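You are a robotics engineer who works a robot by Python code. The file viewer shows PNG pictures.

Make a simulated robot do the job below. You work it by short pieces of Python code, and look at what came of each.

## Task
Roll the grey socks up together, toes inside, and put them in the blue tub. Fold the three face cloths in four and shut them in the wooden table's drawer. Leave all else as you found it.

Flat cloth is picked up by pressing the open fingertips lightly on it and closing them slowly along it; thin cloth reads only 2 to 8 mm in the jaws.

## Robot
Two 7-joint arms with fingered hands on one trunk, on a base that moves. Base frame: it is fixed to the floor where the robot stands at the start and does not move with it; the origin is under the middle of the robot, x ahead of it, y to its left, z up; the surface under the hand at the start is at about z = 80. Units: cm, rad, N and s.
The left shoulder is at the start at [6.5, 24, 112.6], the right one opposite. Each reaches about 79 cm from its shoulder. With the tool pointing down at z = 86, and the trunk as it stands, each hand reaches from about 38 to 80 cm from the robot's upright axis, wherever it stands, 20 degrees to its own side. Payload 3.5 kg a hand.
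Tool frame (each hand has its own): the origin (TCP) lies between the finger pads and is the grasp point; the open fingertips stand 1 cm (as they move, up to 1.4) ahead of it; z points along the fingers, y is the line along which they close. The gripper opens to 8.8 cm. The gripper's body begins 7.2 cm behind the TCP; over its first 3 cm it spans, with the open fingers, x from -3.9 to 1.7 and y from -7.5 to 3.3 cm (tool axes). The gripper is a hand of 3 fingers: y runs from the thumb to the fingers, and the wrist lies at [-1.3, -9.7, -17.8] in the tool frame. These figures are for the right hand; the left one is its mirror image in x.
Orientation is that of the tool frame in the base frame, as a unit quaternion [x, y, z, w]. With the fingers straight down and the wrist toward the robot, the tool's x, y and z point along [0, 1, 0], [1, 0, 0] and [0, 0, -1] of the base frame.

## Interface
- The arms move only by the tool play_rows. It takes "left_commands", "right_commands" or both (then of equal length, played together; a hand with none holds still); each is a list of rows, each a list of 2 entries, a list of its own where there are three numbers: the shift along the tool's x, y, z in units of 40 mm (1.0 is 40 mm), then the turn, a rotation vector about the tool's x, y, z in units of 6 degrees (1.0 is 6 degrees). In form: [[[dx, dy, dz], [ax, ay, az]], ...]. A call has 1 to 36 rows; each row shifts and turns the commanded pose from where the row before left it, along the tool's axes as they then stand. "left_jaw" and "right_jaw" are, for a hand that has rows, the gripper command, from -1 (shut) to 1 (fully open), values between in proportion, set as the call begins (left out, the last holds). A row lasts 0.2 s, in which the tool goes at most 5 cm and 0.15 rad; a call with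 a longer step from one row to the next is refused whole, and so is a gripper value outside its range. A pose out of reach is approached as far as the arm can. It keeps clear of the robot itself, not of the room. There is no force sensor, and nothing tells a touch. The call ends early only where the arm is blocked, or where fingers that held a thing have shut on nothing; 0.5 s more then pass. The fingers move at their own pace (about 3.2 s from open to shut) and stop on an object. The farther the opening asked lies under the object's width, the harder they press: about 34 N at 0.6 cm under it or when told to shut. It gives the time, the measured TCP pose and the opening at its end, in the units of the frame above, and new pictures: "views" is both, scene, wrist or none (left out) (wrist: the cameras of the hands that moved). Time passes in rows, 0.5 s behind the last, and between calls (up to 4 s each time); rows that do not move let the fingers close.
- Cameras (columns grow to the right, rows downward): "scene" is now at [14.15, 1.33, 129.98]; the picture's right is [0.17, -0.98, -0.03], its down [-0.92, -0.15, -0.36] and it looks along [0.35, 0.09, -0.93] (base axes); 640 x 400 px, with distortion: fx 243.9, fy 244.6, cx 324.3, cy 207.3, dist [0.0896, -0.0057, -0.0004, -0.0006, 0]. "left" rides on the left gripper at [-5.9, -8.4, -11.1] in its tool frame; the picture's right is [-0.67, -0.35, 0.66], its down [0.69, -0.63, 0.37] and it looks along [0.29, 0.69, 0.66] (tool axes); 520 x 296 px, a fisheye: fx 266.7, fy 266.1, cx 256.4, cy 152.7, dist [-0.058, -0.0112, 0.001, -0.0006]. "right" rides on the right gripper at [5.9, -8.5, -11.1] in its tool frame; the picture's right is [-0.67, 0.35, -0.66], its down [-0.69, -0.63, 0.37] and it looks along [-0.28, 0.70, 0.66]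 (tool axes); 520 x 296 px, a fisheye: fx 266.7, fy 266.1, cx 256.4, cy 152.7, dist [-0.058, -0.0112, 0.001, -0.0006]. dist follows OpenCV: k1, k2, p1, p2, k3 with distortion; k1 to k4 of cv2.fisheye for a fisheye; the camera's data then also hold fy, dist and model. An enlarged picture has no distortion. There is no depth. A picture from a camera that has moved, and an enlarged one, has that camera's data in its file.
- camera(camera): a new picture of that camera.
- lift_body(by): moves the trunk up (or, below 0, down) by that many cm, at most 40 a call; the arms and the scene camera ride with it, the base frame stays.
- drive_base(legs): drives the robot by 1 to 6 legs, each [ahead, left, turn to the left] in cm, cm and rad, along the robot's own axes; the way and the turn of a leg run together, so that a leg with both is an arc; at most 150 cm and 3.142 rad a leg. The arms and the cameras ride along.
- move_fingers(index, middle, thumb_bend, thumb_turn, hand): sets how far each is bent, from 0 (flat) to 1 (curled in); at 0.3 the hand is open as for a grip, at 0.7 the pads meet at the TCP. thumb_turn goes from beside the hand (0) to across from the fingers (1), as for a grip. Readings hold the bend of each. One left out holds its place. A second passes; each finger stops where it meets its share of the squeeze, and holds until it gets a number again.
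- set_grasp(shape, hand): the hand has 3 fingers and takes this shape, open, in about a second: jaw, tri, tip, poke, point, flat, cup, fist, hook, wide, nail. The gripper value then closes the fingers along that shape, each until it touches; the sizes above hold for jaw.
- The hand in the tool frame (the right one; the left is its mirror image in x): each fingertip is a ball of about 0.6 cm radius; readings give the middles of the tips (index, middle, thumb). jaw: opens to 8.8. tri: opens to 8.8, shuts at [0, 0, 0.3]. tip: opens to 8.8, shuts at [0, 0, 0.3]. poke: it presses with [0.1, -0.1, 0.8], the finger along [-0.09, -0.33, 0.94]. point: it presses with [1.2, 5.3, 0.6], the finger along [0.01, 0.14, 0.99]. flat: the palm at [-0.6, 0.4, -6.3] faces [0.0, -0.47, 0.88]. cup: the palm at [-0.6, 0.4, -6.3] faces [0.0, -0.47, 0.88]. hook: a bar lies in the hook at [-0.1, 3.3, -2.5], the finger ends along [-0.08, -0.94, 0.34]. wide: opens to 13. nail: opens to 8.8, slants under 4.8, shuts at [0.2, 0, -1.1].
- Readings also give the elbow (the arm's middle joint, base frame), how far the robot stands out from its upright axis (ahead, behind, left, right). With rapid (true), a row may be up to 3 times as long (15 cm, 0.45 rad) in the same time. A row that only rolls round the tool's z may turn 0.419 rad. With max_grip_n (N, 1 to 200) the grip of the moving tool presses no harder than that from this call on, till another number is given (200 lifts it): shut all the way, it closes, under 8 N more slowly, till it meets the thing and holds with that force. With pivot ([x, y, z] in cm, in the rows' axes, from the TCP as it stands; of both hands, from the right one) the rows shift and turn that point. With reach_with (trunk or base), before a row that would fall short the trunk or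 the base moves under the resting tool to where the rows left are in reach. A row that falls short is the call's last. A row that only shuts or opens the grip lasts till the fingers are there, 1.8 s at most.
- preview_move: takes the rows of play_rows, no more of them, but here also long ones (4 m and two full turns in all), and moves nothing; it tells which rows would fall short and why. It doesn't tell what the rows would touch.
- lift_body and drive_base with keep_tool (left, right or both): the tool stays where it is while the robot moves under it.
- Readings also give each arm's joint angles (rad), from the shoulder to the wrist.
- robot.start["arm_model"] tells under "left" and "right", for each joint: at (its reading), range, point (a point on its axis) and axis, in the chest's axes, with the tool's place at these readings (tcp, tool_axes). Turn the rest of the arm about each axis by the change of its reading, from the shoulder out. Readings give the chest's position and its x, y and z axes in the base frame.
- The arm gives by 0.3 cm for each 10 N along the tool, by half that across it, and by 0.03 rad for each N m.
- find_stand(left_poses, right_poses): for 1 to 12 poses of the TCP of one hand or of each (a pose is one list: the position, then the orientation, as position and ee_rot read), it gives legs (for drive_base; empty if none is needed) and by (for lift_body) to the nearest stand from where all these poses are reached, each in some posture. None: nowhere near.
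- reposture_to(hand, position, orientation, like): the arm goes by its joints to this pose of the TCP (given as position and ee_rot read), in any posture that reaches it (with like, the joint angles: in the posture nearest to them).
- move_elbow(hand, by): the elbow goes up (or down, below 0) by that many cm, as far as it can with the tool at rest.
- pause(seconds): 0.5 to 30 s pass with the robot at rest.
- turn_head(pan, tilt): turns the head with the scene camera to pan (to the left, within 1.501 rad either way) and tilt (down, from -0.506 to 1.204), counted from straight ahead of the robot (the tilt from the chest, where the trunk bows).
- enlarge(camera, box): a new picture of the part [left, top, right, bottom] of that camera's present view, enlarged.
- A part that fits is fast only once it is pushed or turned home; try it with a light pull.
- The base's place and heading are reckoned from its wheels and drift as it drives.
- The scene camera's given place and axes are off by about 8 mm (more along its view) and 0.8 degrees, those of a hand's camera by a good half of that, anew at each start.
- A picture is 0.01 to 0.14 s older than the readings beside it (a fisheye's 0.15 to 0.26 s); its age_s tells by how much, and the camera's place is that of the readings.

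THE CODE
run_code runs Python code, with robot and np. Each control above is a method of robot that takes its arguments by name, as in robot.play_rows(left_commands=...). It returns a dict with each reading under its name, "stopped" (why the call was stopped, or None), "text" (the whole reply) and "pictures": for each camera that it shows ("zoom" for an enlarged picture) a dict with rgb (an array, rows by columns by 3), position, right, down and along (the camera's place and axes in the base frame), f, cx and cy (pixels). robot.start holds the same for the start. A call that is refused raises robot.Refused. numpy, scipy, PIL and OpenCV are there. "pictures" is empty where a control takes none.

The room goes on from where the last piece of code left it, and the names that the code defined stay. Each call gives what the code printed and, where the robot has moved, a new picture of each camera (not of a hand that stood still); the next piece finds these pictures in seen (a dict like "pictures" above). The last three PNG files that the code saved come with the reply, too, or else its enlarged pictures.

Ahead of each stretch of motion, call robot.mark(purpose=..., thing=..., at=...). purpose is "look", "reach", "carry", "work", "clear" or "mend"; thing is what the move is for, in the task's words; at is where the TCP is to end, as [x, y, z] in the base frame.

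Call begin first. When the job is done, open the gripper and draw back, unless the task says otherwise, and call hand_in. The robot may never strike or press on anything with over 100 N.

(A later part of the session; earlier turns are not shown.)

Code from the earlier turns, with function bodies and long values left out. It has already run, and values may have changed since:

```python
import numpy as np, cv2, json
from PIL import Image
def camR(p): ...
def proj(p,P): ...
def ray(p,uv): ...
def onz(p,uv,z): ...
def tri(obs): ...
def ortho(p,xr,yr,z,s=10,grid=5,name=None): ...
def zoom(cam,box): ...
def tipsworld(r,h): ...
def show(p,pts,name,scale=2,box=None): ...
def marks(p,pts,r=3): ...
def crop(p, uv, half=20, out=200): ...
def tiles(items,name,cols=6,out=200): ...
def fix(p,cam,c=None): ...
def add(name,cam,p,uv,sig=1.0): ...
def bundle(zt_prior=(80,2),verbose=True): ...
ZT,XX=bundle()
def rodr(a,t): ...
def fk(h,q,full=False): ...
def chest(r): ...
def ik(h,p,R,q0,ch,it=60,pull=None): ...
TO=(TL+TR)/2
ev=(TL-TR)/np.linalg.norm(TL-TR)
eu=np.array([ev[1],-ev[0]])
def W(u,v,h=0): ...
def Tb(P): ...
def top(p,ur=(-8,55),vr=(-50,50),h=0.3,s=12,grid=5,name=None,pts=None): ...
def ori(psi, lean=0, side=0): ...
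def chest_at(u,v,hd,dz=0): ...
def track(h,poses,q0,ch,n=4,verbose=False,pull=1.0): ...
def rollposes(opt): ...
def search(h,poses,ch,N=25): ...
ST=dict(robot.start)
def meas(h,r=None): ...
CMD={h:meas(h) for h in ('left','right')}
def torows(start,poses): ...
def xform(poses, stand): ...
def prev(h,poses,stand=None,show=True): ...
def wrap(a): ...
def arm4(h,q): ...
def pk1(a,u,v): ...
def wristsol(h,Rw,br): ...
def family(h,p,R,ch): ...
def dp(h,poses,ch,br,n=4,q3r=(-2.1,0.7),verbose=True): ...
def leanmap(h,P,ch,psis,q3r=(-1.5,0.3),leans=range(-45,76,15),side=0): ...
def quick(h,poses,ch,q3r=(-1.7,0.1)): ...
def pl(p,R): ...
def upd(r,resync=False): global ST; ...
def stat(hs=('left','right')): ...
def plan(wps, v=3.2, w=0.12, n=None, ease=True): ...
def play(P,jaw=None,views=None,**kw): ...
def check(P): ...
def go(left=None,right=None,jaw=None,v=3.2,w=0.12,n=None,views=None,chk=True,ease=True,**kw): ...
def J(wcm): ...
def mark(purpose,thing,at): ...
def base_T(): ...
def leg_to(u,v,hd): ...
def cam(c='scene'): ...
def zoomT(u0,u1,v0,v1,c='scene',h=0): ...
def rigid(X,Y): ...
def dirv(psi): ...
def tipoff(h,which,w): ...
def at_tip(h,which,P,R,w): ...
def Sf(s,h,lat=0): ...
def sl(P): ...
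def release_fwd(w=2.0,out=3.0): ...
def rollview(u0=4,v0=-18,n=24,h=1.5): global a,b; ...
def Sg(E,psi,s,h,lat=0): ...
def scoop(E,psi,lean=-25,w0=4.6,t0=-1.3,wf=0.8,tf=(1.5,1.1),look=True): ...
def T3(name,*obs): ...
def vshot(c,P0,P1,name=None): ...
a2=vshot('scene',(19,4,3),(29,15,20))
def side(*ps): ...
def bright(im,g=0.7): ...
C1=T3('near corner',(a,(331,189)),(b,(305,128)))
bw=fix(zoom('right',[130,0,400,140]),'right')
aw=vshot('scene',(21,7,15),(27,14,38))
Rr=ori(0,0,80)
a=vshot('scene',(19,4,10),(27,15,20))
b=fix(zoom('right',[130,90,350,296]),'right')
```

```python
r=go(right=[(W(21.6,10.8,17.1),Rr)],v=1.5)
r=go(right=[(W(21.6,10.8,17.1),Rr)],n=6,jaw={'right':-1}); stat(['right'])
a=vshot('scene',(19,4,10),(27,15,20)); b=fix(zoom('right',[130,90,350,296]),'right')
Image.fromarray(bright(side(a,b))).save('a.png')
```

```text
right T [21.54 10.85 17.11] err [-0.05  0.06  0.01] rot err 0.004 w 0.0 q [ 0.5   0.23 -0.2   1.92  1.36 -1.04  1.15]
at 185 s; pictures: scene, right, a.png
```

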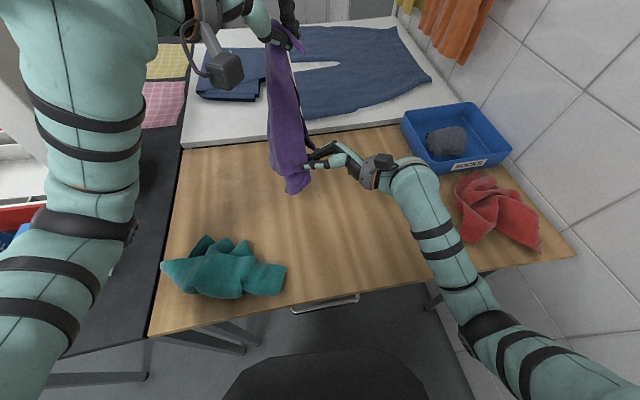

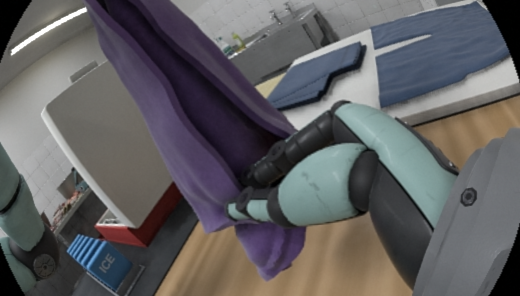

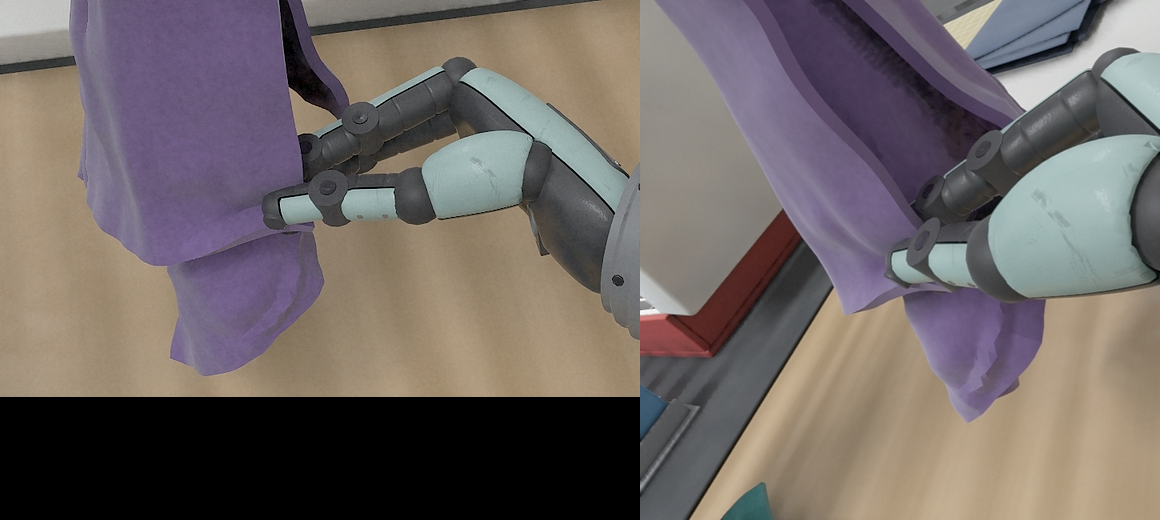

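```python
mark('work','purple face cloth',W(21,-4.5,31))
r=go(left=[(W(23,13.5,35.5),ori(-30,-32,-18)),(W(22,15.5,32.5),ori(-18,-26,-32)),(W(21,16.7,31),ori(-10,-22,-42))],
     right=[(W(21.5,4,17.5),ori(0,-5,62)),(W(21.2,-2.5,23),ori(0,-15,38)),(W(21,-4.5,31),ori(0,-22,20))],v=2.6); stat(); print(Tb(ST['right_elbow']))
a=vshot('scene',(19,-9,2),(23,21,34),'a.png'); b=fix(zoom('right',[0,0,350,296]),'right'); c=fix(zoom('left',[170,0,520,296]),'left')
Image.fromarray(bright(side(c,b))).save('b.png')
```

```text
left T [20.84 16.67 31.11] err [-0.17 -0.    0.11] rot err 0.003 w 0.0 q [ 0.94  0.36 -0.17  2.34  1.19 -2.14  1.96]
right T [20.87 -4.46 31.05] err [-0.12  0.06  0.05] rot err 0.002 w 0.0 q [ 1.02  0.88 -0.23  2.26  1.42 -1.94  1.75]
[ -3.7  -29.35  23.52]
at 188 s; pictures: scene, right, left, a.png, b.png
```

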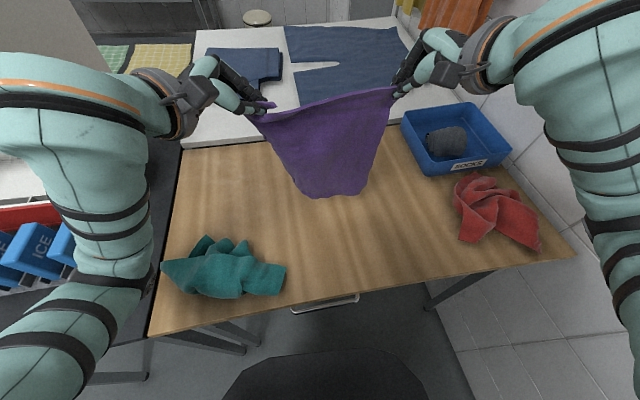

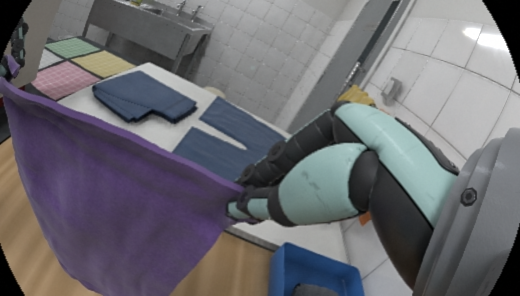

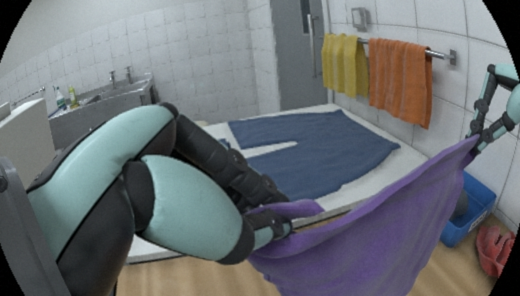

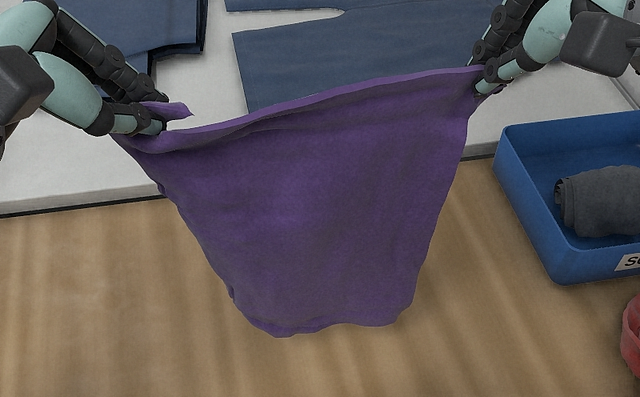

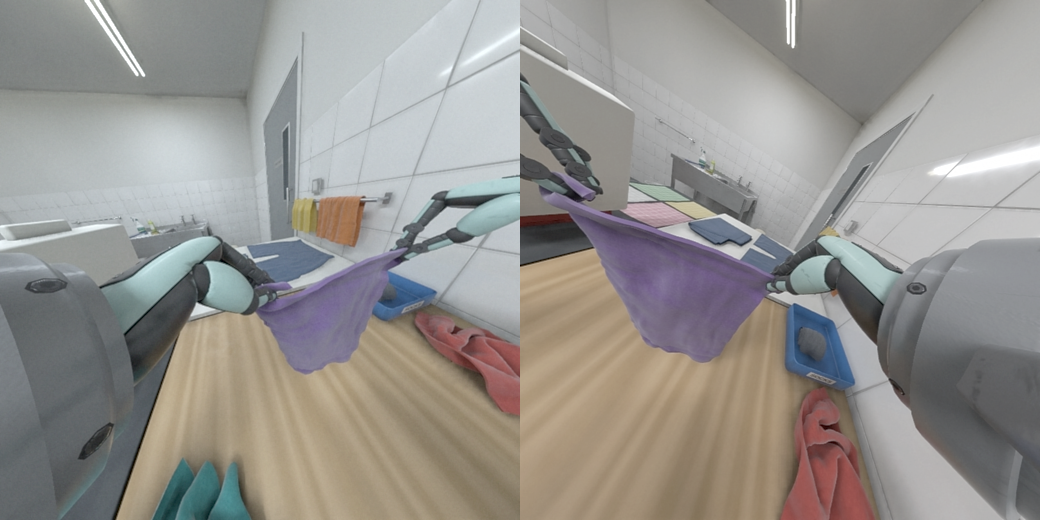

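```python
def front(p,u,vr=(-15,25),hr=(-2,40),s=14,name=None):
    hs=hr[1]-np.arange(int((hr[1]-hr[0])*s))/s; vs=vr[1]-np.arange(int((vr[1]-vr[0])*s))/s
    H,V=np.meshgrid(hs,vs,indexing='ij'); P=np.c_[TO+u*eu+V.reshape(-1,1)*ev,ZT+H.ravel()]
    uv=proj(p,P).astype(np.float32); im=cv2.remap(np.ascontiguousarray(p['rgb']),uv[:,0].reshape(H.shape),uv[:,1].reshape(H.shape),cv2.INTER_CUBIC)
    im=bright(im,0.8); ov=im.copy()
    for x in range(int(np.ceil(hr[0]/5)*5),int(hr[1])+1,5): r=int((hr[1]-x)*s); cv2.line(ov,(0,r),(im.shape[1],r),(255,255,255),1); cv2.putText(im,str(x),(2,r-2),0,0.4,(255,255,0),1)
    for y in range(int(np.ceil(vr[0]/5)*5),int(vr[1])+1,5): c=int((vr[1]-y)*s); cv2.line(ov,(c,0),(c,im.shape[0]),(255,255,255),1); cv2.putText(im,str(y),(c+2,12),0,0.4,(255,255,0),1)
    im=np.maximum(cv2.addWeighted(im,0.8,ov,0.2,0),im)
    if name: Image.fromarray(im).save(name)
    return im
a=vshot('scene',(19,-9,2),(23,21,34))
Image.fromarray(np.hstack([front(a,21,s=11),front(b,21,s=11),front(c,21,s=11)])).save('a.png')
a2=vshot('scene',(19,-6,3),(25,20,16)); b2=vshot('right',(19,-6,3),(25,20,16)); c2=vshot('left',(19,-6,3),(25,20,16))
Image.fromarray(bright(a2['rgb'])).save('b.png'); Image.fromarray(bright(side(c2,b2))).save('c.png')
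```

```text
at 191 s; pictures: a.png, b.png, c.png
```

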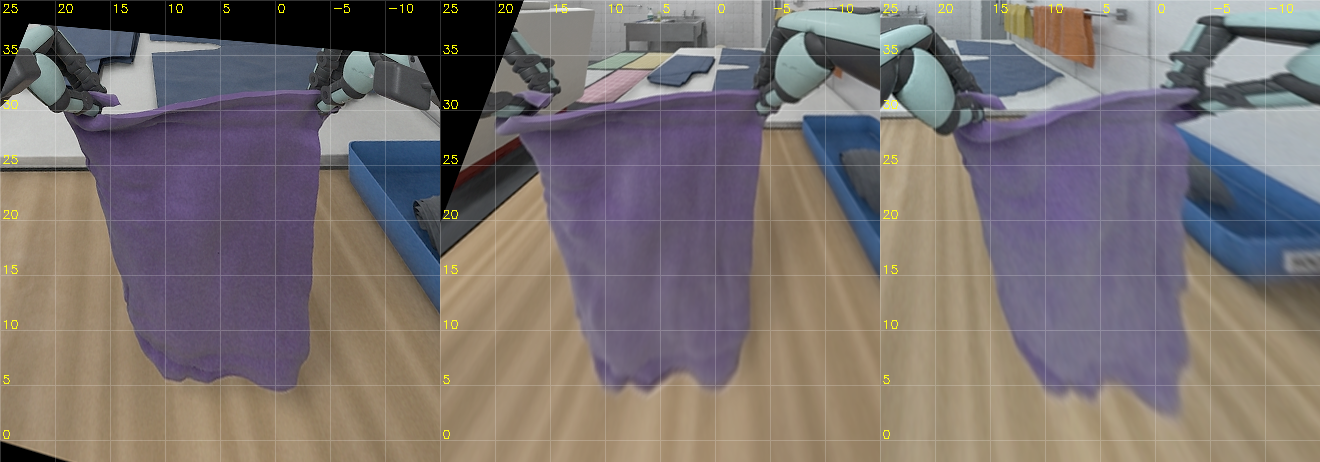

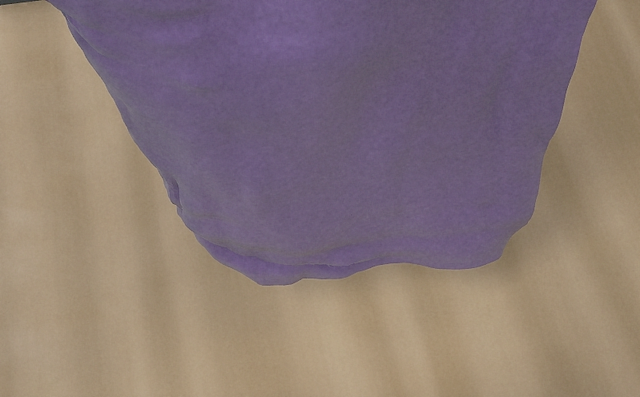

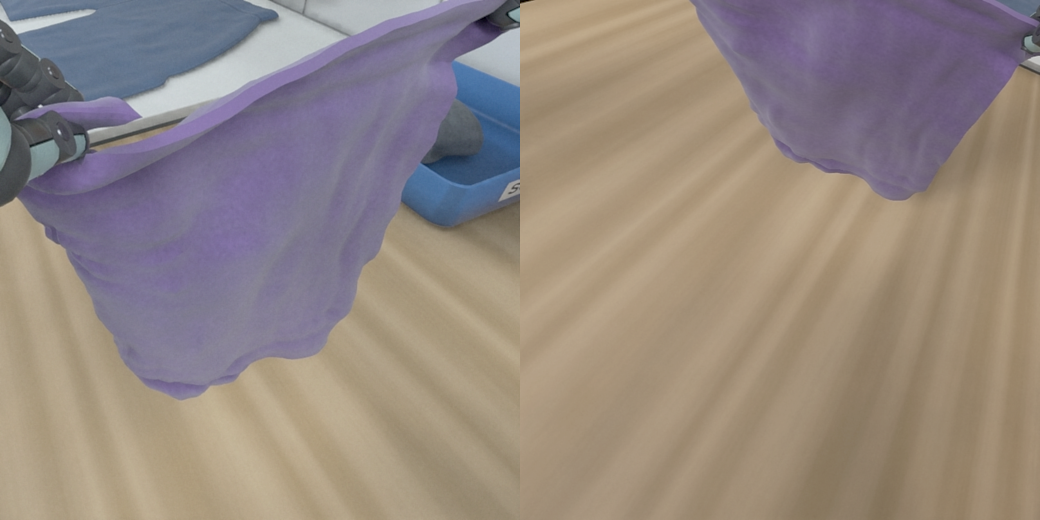

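```python
r=go(left=[(W(21,18.0,31.6),ori(-25,-22,-42))],right=[(W(21,-5.0,31),ori(0,-22,10))],v=0.8); stat()
def banner(u,vr=(-15,25),hr=(-2,40),s=11):
    global a,b,c
    a=vshot('scene',(u-2,vr[0]+5,2),(u+2,vr[1]-4,34)); b=fix(zoom('right',[0,0,350,296]),'right'); c=fix(zoom('left',[170,0,520,296]),'left')
    Image.fromarray(np.hstack([front(p,u,vr,hr,s=s) for p in (a,b,c)])).save('a.png'); Image.fromarray(bright(a['rgb'])).save('b.png')
banner(21)
```

```text
left T [20.81 17.84 31.74] err [-0.21 -0.12  0.14] rot err 0.002 w 0.0 q [ 0.92  0.42 -0.02  2.24  1.44 -1.95  1.64]
right T [20.83 -4.73 30.97] err [-0.12  0.29 -0.03] rot err 0.008 w 0.0 q [ 1.1   0.92 -0.32  2.27  1.44 -2.04  1.74]
at 193 s; pictures: scene, right, left, a.png, b.png
```

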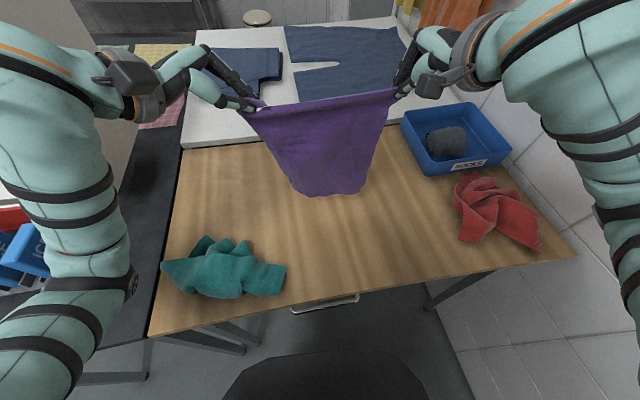

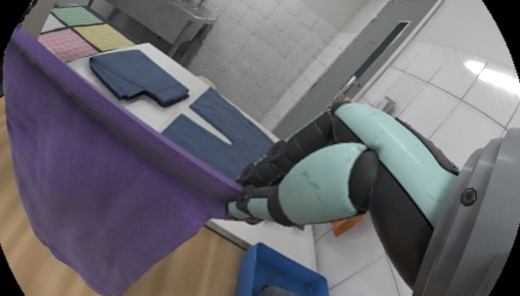

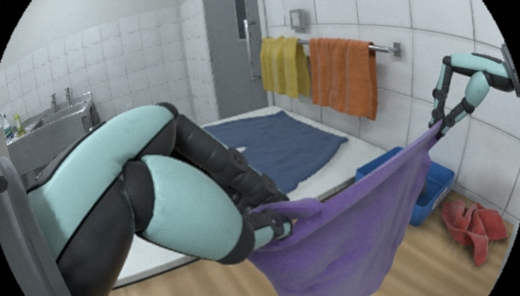

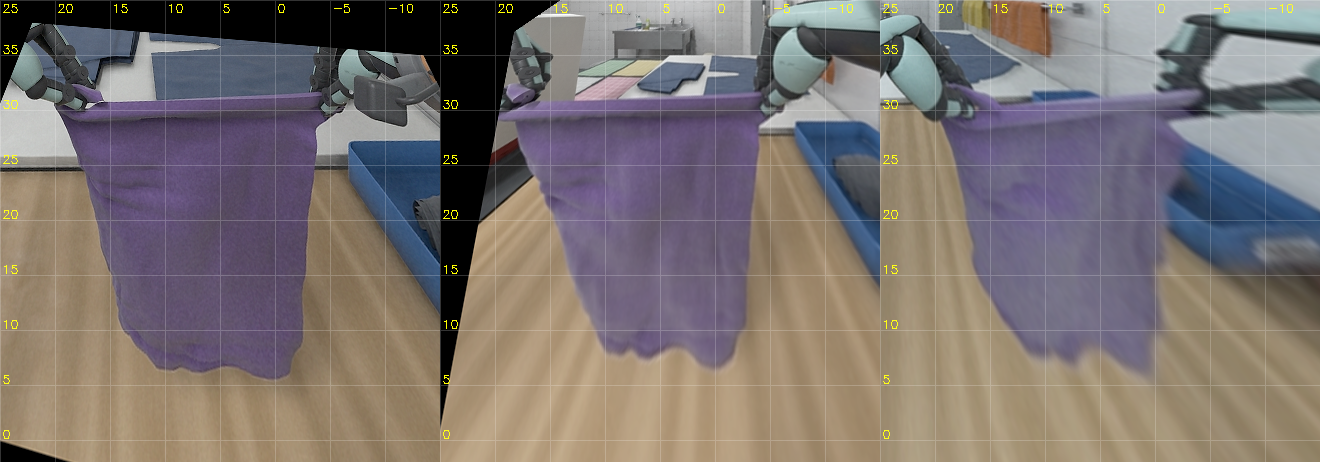

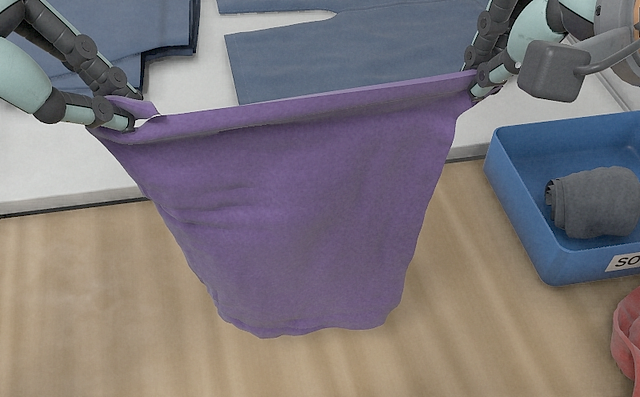

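```python
mark('carry','purple face cloth',W(5,-9,1.3))
lg=leg_to(-37.5,14.5,-5); print(lg)
r=upd(robot.drive_base(legs=[lg],keep_tool='both'),False); print(base_T())
CMD['left']=meas('left'); CMD['right']=meas('right'); stat(); print(Tb(ST['right_elbow']),ST['stands out'])
vc=1.5; hw=11.1
Lw=[(W(31,vc+hw,30),ori(-28,-30,-38)),(W(33,vc+hw,24.5),ori(-30,-30,-35)),(W(24,vc+hw,15),ori(-35,-25,-25)),(W(13,vc+hw,5),ori(-50,-15,-15)),(W(6,vc+hw,2.2),ori(-60,-10,-10))]
Rw=[(W(31,vc-hw,29.5),ori(0,-30,10)),(W(33,vc-hw,24),ori(0,-30,10)),(W(24,vc-hw,14.5),ori(0,-28,10)),(W(13,vc-hw,4.8),ori(0,-25,10)),(W(5.5,vc-hw,2.0),ori(0,-25,10))]
P=plan({'left':Lw,'right':Rw},v=2.4); print(check(P),len(P['left']))
o=dp('right',Rw,chest(ST),-1,verbose=2)
```

```text
[-8.690057940737455, -2.2452371730121614, 0.01985465514466772]
(np.float64(-37.491698694399325), np.float64(14.540074627222506), np.float64(-4.4760103375977796))
left T [20.98 17.92 31.78] err [0. 0. 0.] rot err 0.000 w 0.0 q [ 1.01  0.37  0.05  1.88  1.38 -1.77  1.28]
right T [21.05 -4.7  30.98] err [0. 0. 0.] rot err 0.000 w 0.0 q [ 1.18  0.76 -0.37  1.94  1.24 -1.88  1.48]
[ -7.45 -26.33  25.22] [62.0, 26.0, 36.0, 46.0]
True 24
  br -1 margin 0.21 jump 0.11 min|q6| 1.10
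     [ 1.26  0.87 -0.6   1.57  0.96 -1.24  1.22] m 0.94 [ -8. -28.  28.]
     [ 1.18  0.79 -0.6   1.48  0.83 -1.1   1.16] m 1.03 [ -8. -27.  25.]
     [ 0.85  0.89 -0.6   1.86  0.65 -1.14  1.38] m 0.66 [-14. -31.  19.]
     [ 0.46  0.92 -0.6   2.13  0.38 -1.12  1.5 ] m 0.38 [-24. -33.  14.]
     [ 0.21  0.96 -0.6   2.3   0.17 -1.11  1.58] m 0.21 [-30. -34.  14.]
at 196 s; pictures: scene
```

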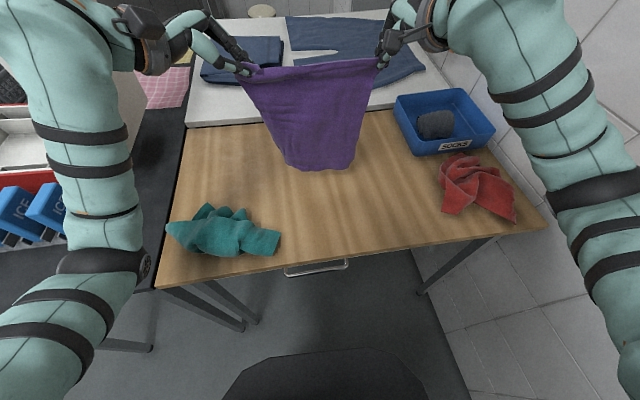

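```python
r=play(P); stat(); print(Tb(ST['right_elbow']))
def clothview(ur=(-3,42),vr=(-22,26),s=18,h=0.4,name='a.png',pts=None):
    global a
    a=zoomT(ur[0]+2,ur[1]-2,vr[0]+2,vr[1]-2,h=1); Image.fromarray(bright(top(a,ur=ur,vr=vr,s=s,h=h,pts=pts),0.8)).save(name)
clothview()
```

```text
left T [ 6.02 12.41  2.19] err [-0.01 -0.2  -0.01] rot err 0.007 w 0.0 q [ 0.49  0.34 -0.44  1.98  1.24 -1.52  0.35]
right T [ 5.38 -9.37  1.96] err [-0.08  0.25 -0.04] rot err 0.006 w 0.0 q [ 0.08  0.74 -0.4   2.3   0.26 -1.09  1.25]
[-33.87 -29.64   9.12]
at 203 s; pictures: scene, right, left, a.png
```

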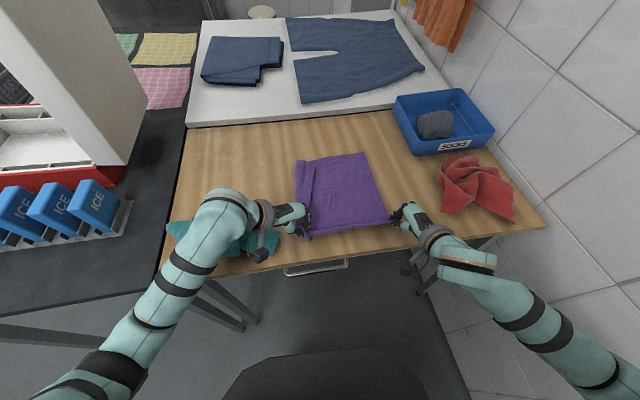

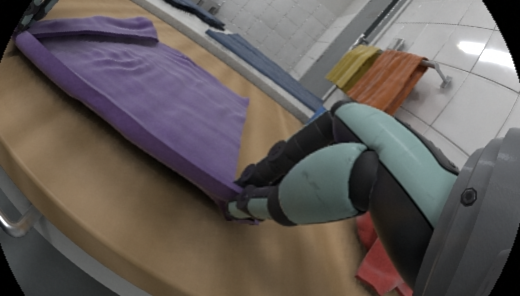

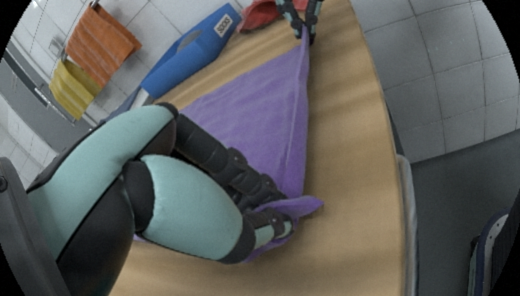

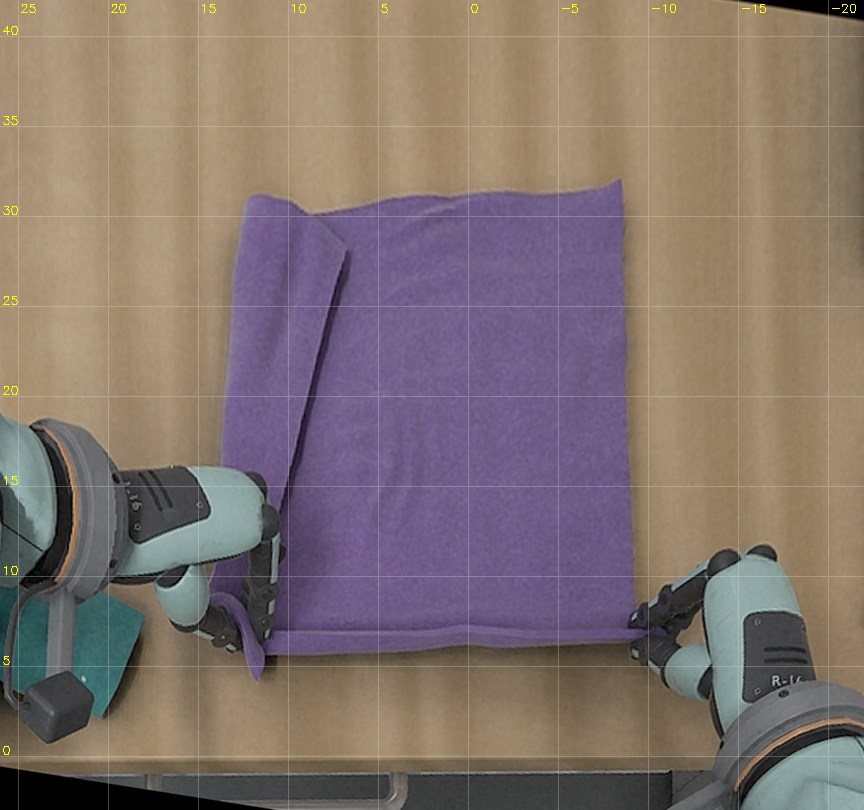

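```python
r=go(left=[(W(6.2,13.8,2.3),ori(-105,-22,0))],right=[(W(5.3,-9.3,1.4),ori(5,-28,5))],v=1.0)
mark('clear','purple face cloth',W(7,15,8))
r=go(left=[(W(6.2,14.6,2.3),ori(-105,-22,0))],right=[(W(4.9,-9.4,1.4),ori(5,-28,5))],n=5,jaw={'left':J(3.0),'right':J(2.4)},ease=False)
mark('reach','purple face cloth',W(28,8,2))
r=go(left=[(W(6.8,16,6.5),ori(-100,-18,0)),(W(15,15,10),ori(-60,-18,0)),(W(24,11,8),ori(-30,-18,0))],right=[(W(3.5,-9.6,5.5),ori(5,-25,5)),(W(14,-10.5,9),ori(0,-18,0)),(W(27,-9,7),ori(-5,-12,0))],v=[1.6,3.2,3.2],jaw={'left':J(3.2),'right':J(3.2)}); stat()
clothview()
b=fix(zoom('right',[110,90,330,296]),'right'); c=fix(zoom('left',[190,90,410,296]),'left'); Image.fromarray(bright(side(c,b))).save('b.png')
```

```text
left T [24.02 11.02  8.09] err [0.03 0.01 0.09] rot err 0.003 w 3.3 q [ 0.83  0.22 -0.41  1.61  0.65 -1.34  0.66]
right T [26.96 -8.97  7.02] err [-0.03  0.04  0.02] rot err 0.005 w 3.41 q [ 0.9   0.57 -0.51  1.53  0.73 -1.43  1.12]
at 210 s; pictures: scene, right, left, a.png, b.png
```

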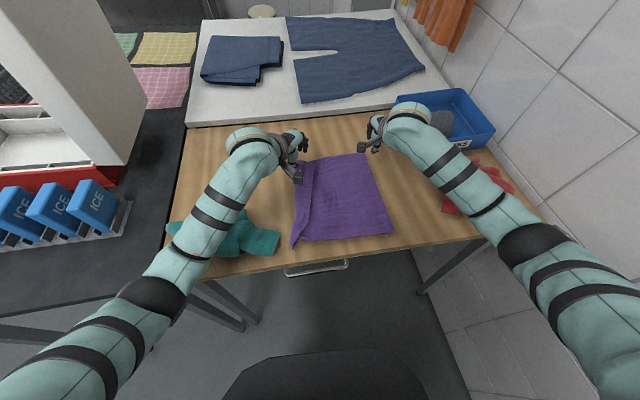

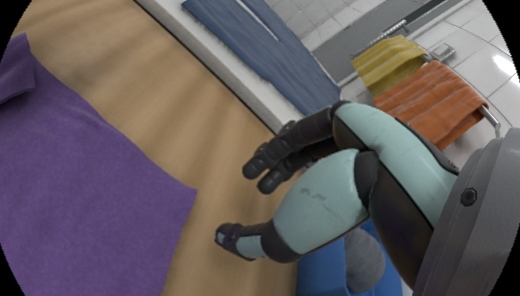

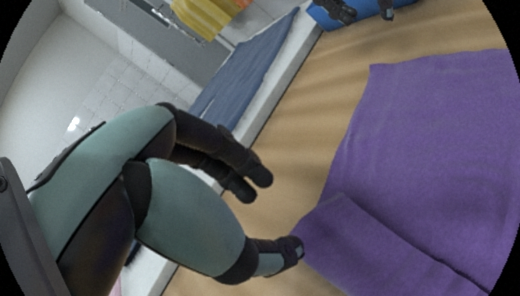

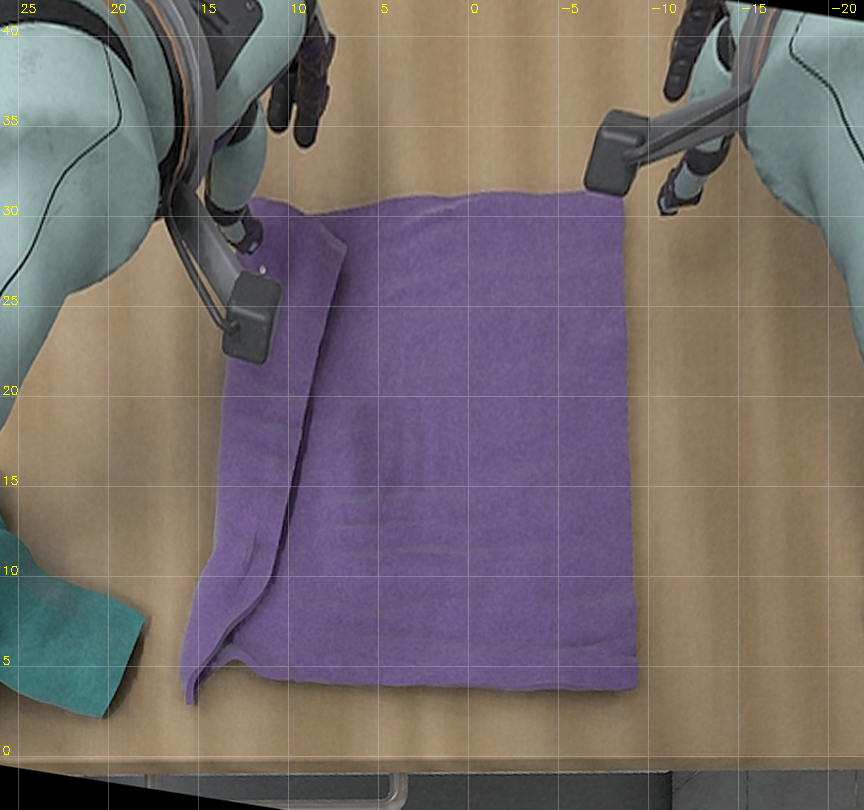

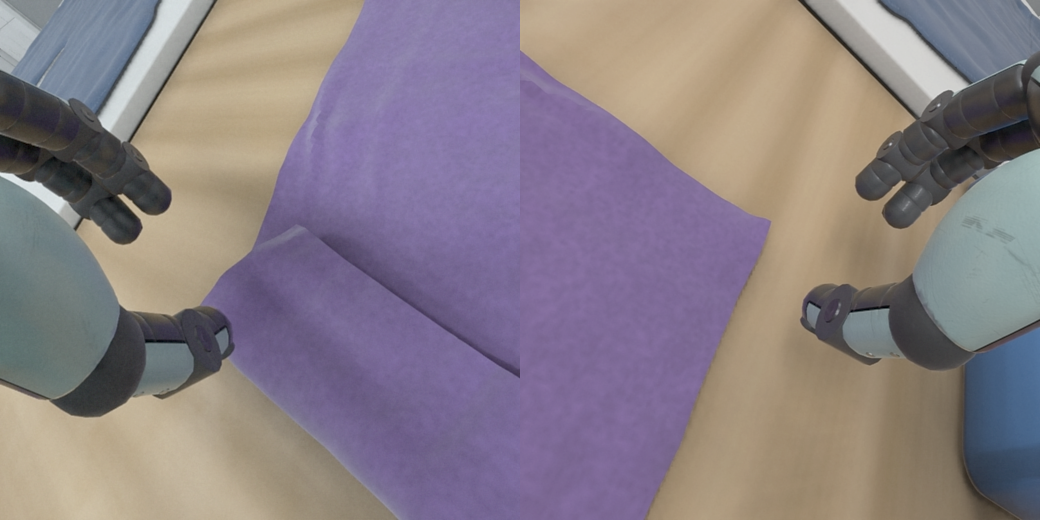

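```python
a=zoomT(20,34,-12,16,h=1); rr=cam('right')
Image.fromarray(bright(a['rgb'])).save('a.png')
ua=proj(a,[W(28.3,6.8,0.4),W(32,-8.5,0.4)]); print(ua)
T3('flap corner',(a,ua[0]),(c,(303,226)))
T3('flap corner',(a,ua[0]),(rr,(36,84)))
T3('far right',(b,(250,221)),(cam('left'),(371,65)))
```

```text
[[207.65 192.37]
 [501.32 103.4 ]]
flap corner [26.7  6.9  1.7] [0.22, 0.22]
flap corner [28.   6.8  0.7] [0.01, 0.01]
far right [31.1 -8.5  1. ] [0.01, 0.01]
at 210 s; pictures: a.png
```

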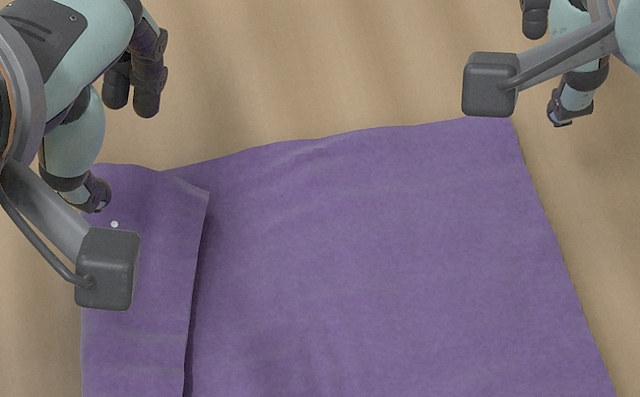

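```python
def campos(h,pose): return Tb(pose[0]+pose[1]@np.array([5.9 if h=='right' else -5.9,-8.45,-11.1]))
RLf=ori(-100,18,14); RRc=ori(-8,0,0)
La=at_tip('left','f',W(21.2,7.0,0.85),RLf,3.2); Lb=at_tip('left','f',W(21.6,9.2,0.85),RLf,3.2); Lc=at_tip('left','f',W(21.7,9.7,1.0),RLf,0)
Ra=at_tip('right','t',W(28.9,-7.1,0.55),RRc,2.8); Rc=at_tip('right','t',W(28.9,-7.1,0.5),RRc,0)
r=go(left=[(La[0]+[0,0,3],RLf),La,Lb],right=[(Ra[0]+[0,0,3],RRc),(Ra[0]+[0,0,1],RRc),Ra],v=[2.5,1.3,0.9],jaw={'left':J(3.2),'right':J(2.8)})
mark('work','purple face cloth',W(22.5,17.5,1.5))
r=go(left=[Lc],right=[Rc],n=6,jaw={'left':-1,'right':-1},ease=False); stat()
def hands(name='b.png'):
    global b,c
    b=fix(zoom('right',[110,90,330,296]),'right'); c=fix(zoom('left',[190,90,410,296]),'left'); Image.fromarray(bright(side(c,b))).save(name)
hands(); clothview()
```

```text
left T [21.67 10.13  1.46] err [ 0.17 -0.13  0.05] rot err 0.005 w 0.0 q [ 1.15  0.25 -0.67  1.13  1.38 -1.62 -0.43]
right T [29.6  -7.13  0.82] err [0.11 0.04 0.07] rot err 0.000 w 0.0 q [ 1.05  0.41 -0.54  1.09  0.78 -1.38  1.04]
at 217 s; pictures: scene, right, left, b.png, a.png
```

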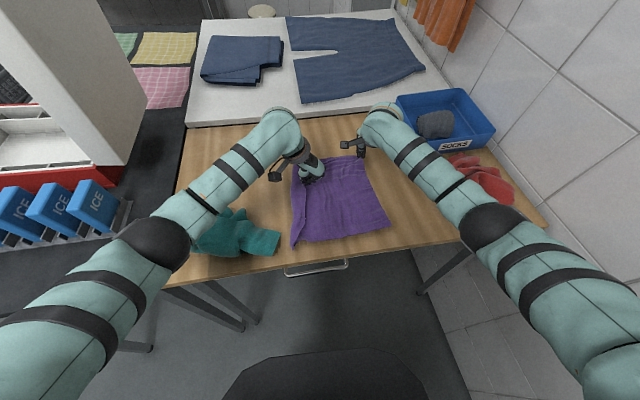

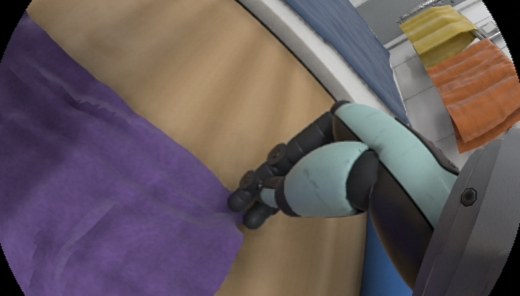

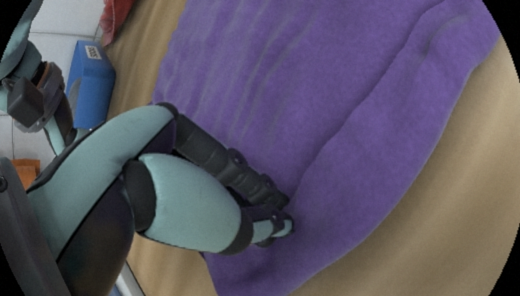

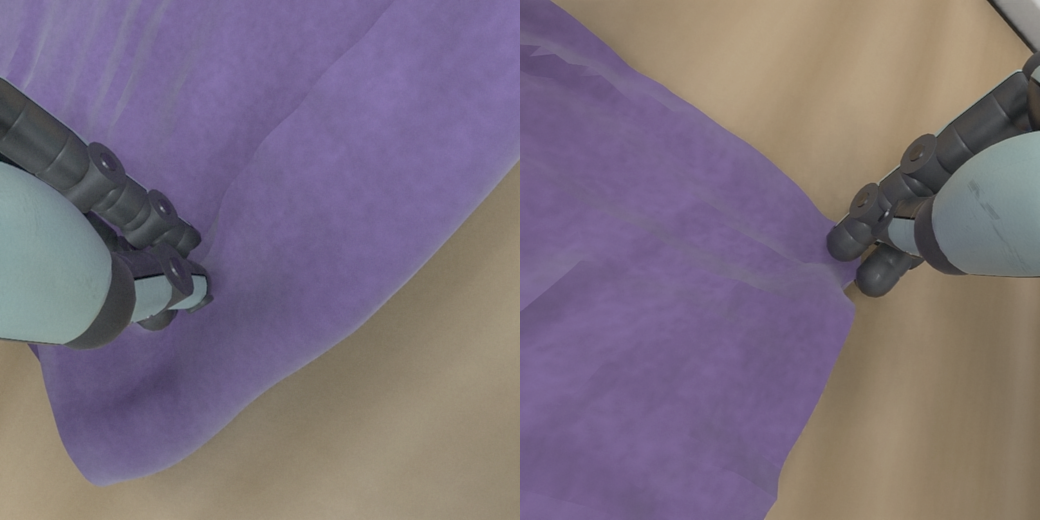

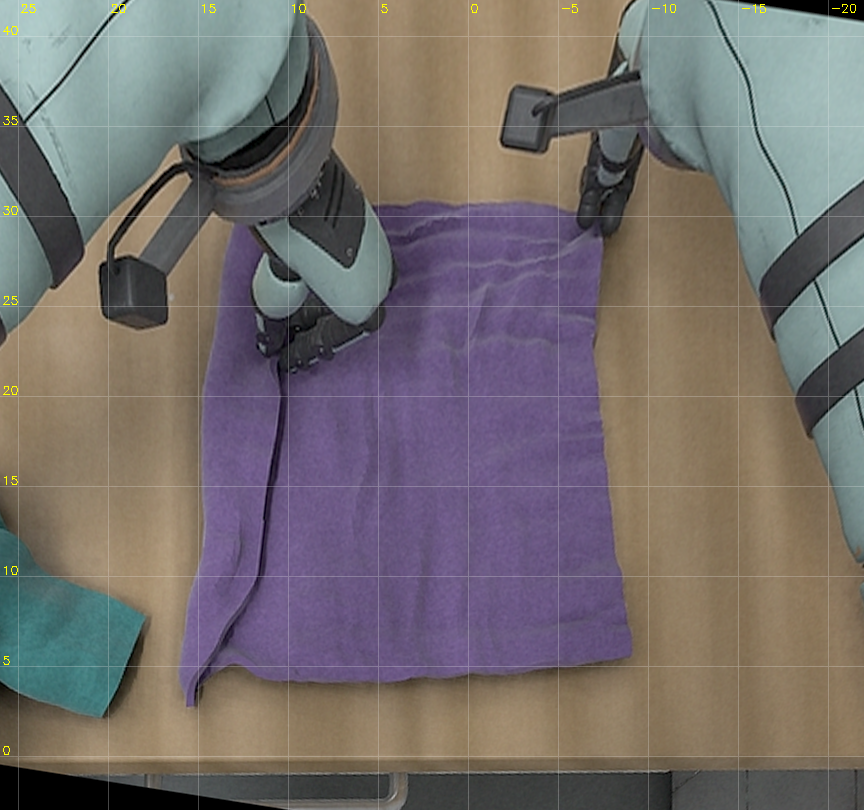

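```python
for h in ('left','right'): print(h,ST[h+'_fingertips'],ST[h+'_bend'],Tb(tipsworld(ST,h)).round(2).tolist())
b=fix(zoom('right',[200,160,300,250]),'right'); c=fix(zoom('left',[230,170,330,260]),'left'); Image.fromarray(bright(side(c,b))).save('b.png')
a1=zoomT(19,25,6,15,h=1); a2=zoomT(27,33,-10,-4,h=1); Image.fromarray(bright(side(a1,a2))).save('a.png')
```

```text
left [[-0.64, 0.31, 0.37], [0.83, -1.1, -0.27], [-0.15, -0.95, 0.38]] [0.69, 0.76, 0.7, 1.0] [[21.13, 10.04, 0.87], [22.48, 10.96, 2.24], [21.72, 11.16, 1.36]]
right [[0.52, -0.44, 0.19], [-0.93, -0.66, -0.07], [-0.15, 1.07, -0.09]] [0.73, 0.75, 0.7, 1.0] [[29.23, -6.55, 0.63], [28.81, -7.96, 0.89], [30.64, -7.43, 0.91]]
at 220 s; pictures: b.png, a.png
```

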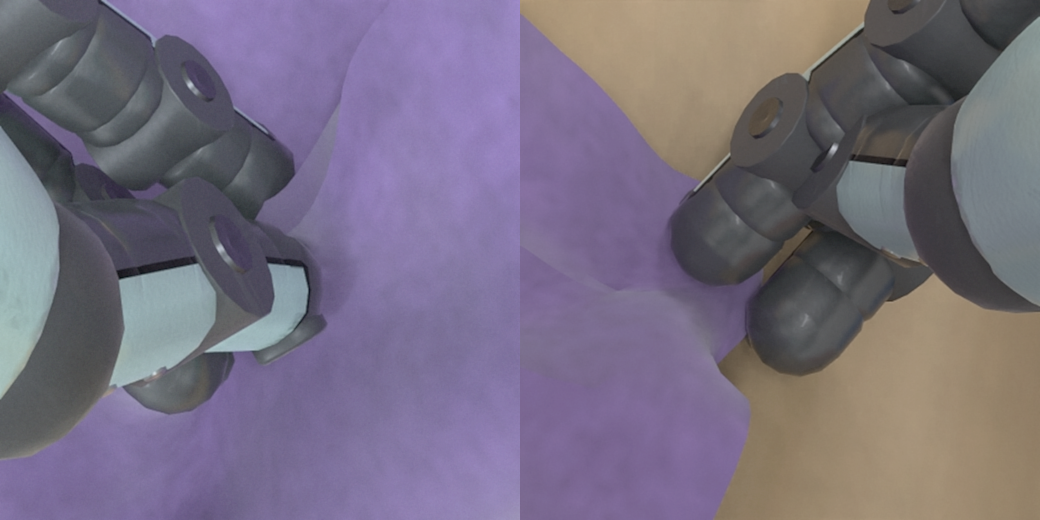

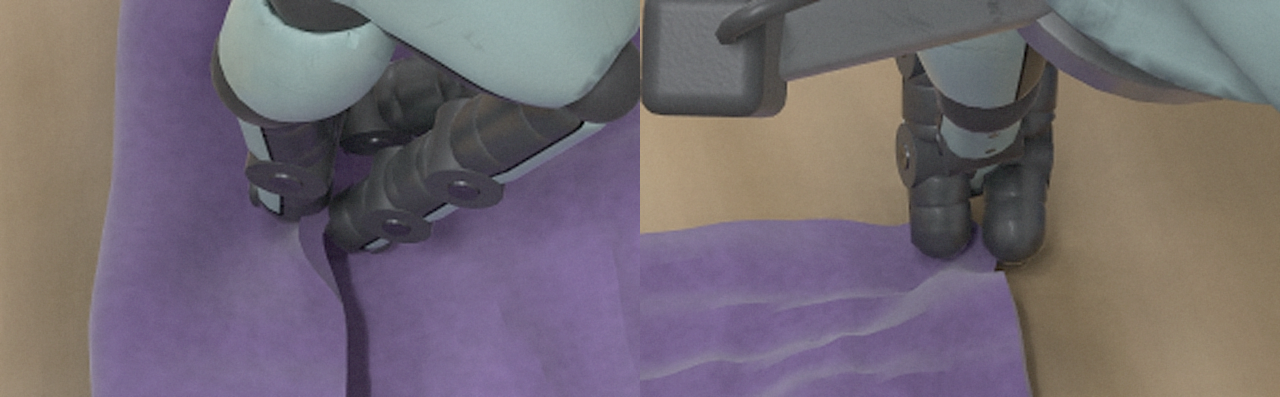

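```python
r=go(left=[(W(21.8,12,4.0),ori(-98,8,14)),(W(22.2,15,4.8),ori(-95,-5,14))],v=1.3); stat(['left'])
c=fix(zoom('left',[190,90,410,296]),'left'); Image.fromarray(bright(c['rgb'])).save('b.png'); clothview()
```

```text
left T [22.24 14.92  4.8 ] err [ 0.02 -0.09 -0.  ] rot err 0.002 w 0.0 q [ 0.98  0.41 -0.43  1.29  1.66 -1.53 -0.66]
at 226 s; pictures: scene, left, b.png, a.png
```

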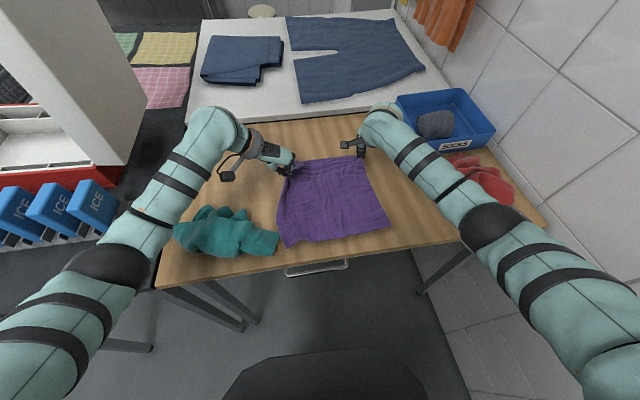

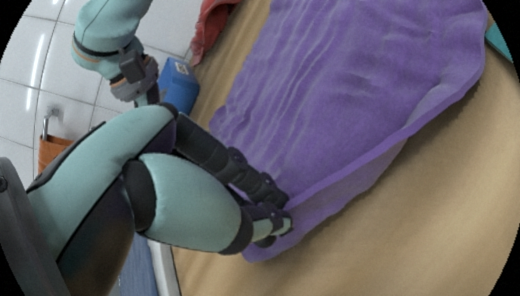

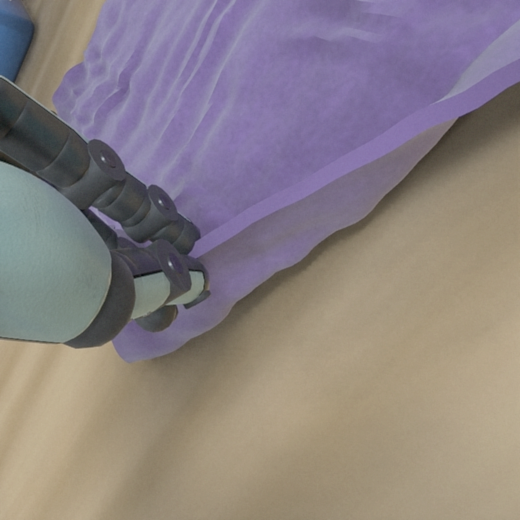

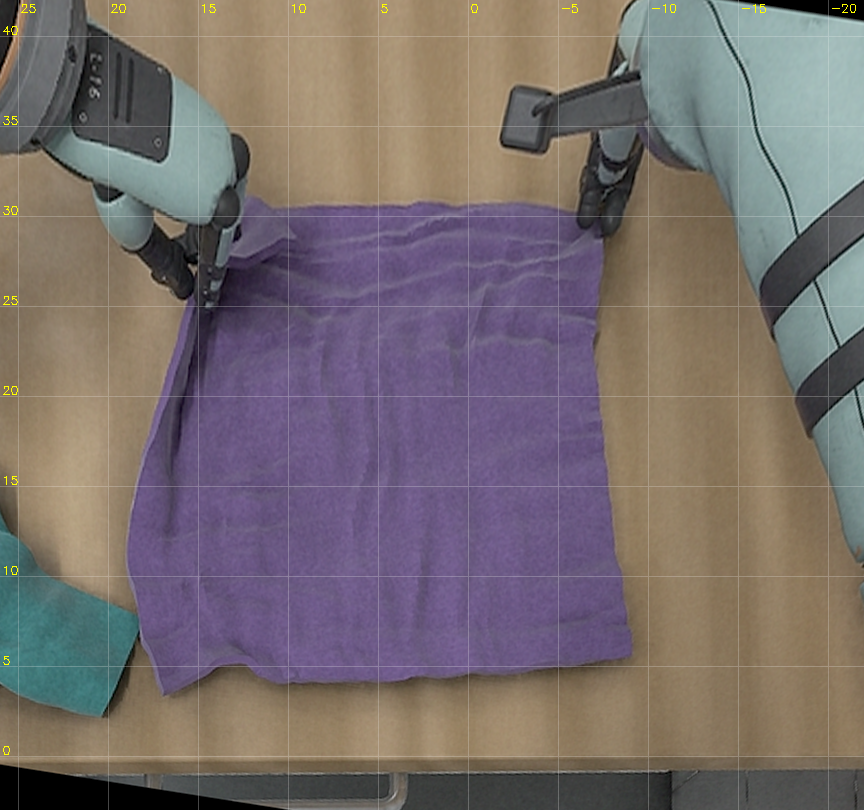

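```python
Re=ori(-92,-20,12); print(campos('left',(W(22.5,18.8,1.6),Re)))
r=go(left=[(W(22.5,17.5,3.4),ori(-93,-14,13)),(W(22.5,18.8,1.5),Re)],v=1.1); stat(['left'])
c=fix(zoom('left',[190,90,410,296]),'left'); Image.fromarray(bright(c['rgb'])).save('b.png'); clothview()
```

```text
[15.58 30.79  7.75]
left T [22.58 18.77  1.52] err [ 0.08 -0.05  0.02] rot err 0.005 w 0.0 q [ 0.86  0.41 -0.26  1.14  1.89 -1.5  -0.98]
at 230 s; pictures: scene, left, b.png, a.png
```

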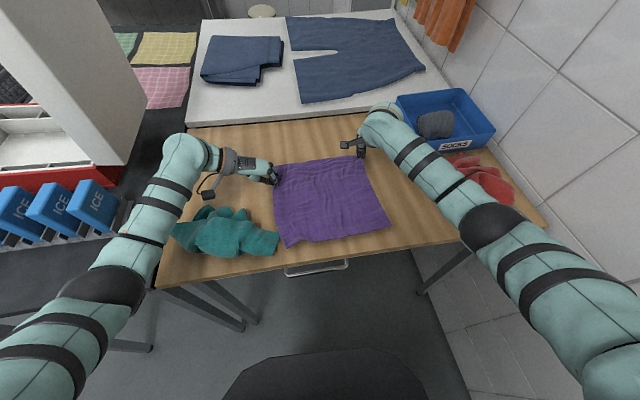

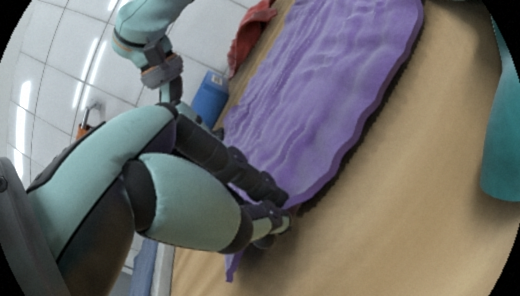

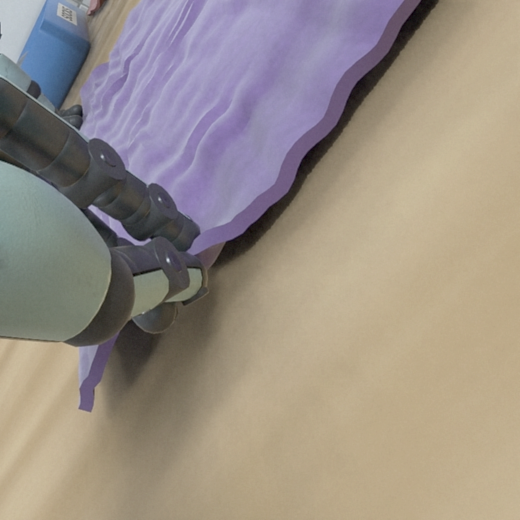

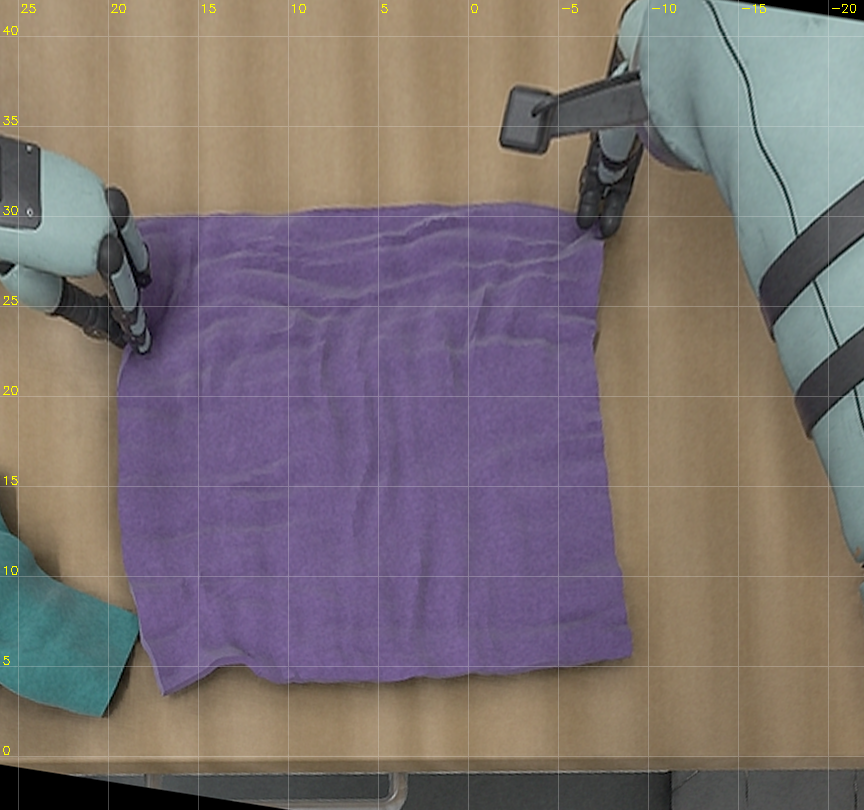

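```python
mark('reach','purple face cloth',W(28,17,1))
pl0=CMD['left'][0]; pr0=CMD['right'][0]
r=go(left=[(W(22.5,19.4,1.8),Re)],right=[(W(29.6,-7.1,2.0),RRc)],n=4,jaw={'left':J(2.6),'right':J(2.6)},ease=False)
r=go(left=[(W(22.8,21.5,4.2),Re),(W(25,19.5,6),ori(-45,-8,5)),(W(27.5,17.3,4.2),ori(-8,0,0))],right=[(W(29.2,-6.8,3.2),RRc),(W(28.9,-6.5,3.8),ori(-4)),(W(28.6,-6.2,4.2),ori(0))],v=2.2); stat()
hands(); clothview()
```

```text
left T [27.55 17.24  4.22] err [ 0.03 -0.07  0.02] rot err 0.006 w 2.66 q [ 0.98  0.22 -0.38  1.31  0.7  -1.66  1.03]
right T [28.61 -6.21  4.14] err [ 0.01 -0.01 -0.06] rot err 0.004 w 2.66 q [ 1.05  0.47 -0.53  1.22  0.92 -1.45  0.95]
at 236 s; pictures: scene, right, left, b.png, a.png
```

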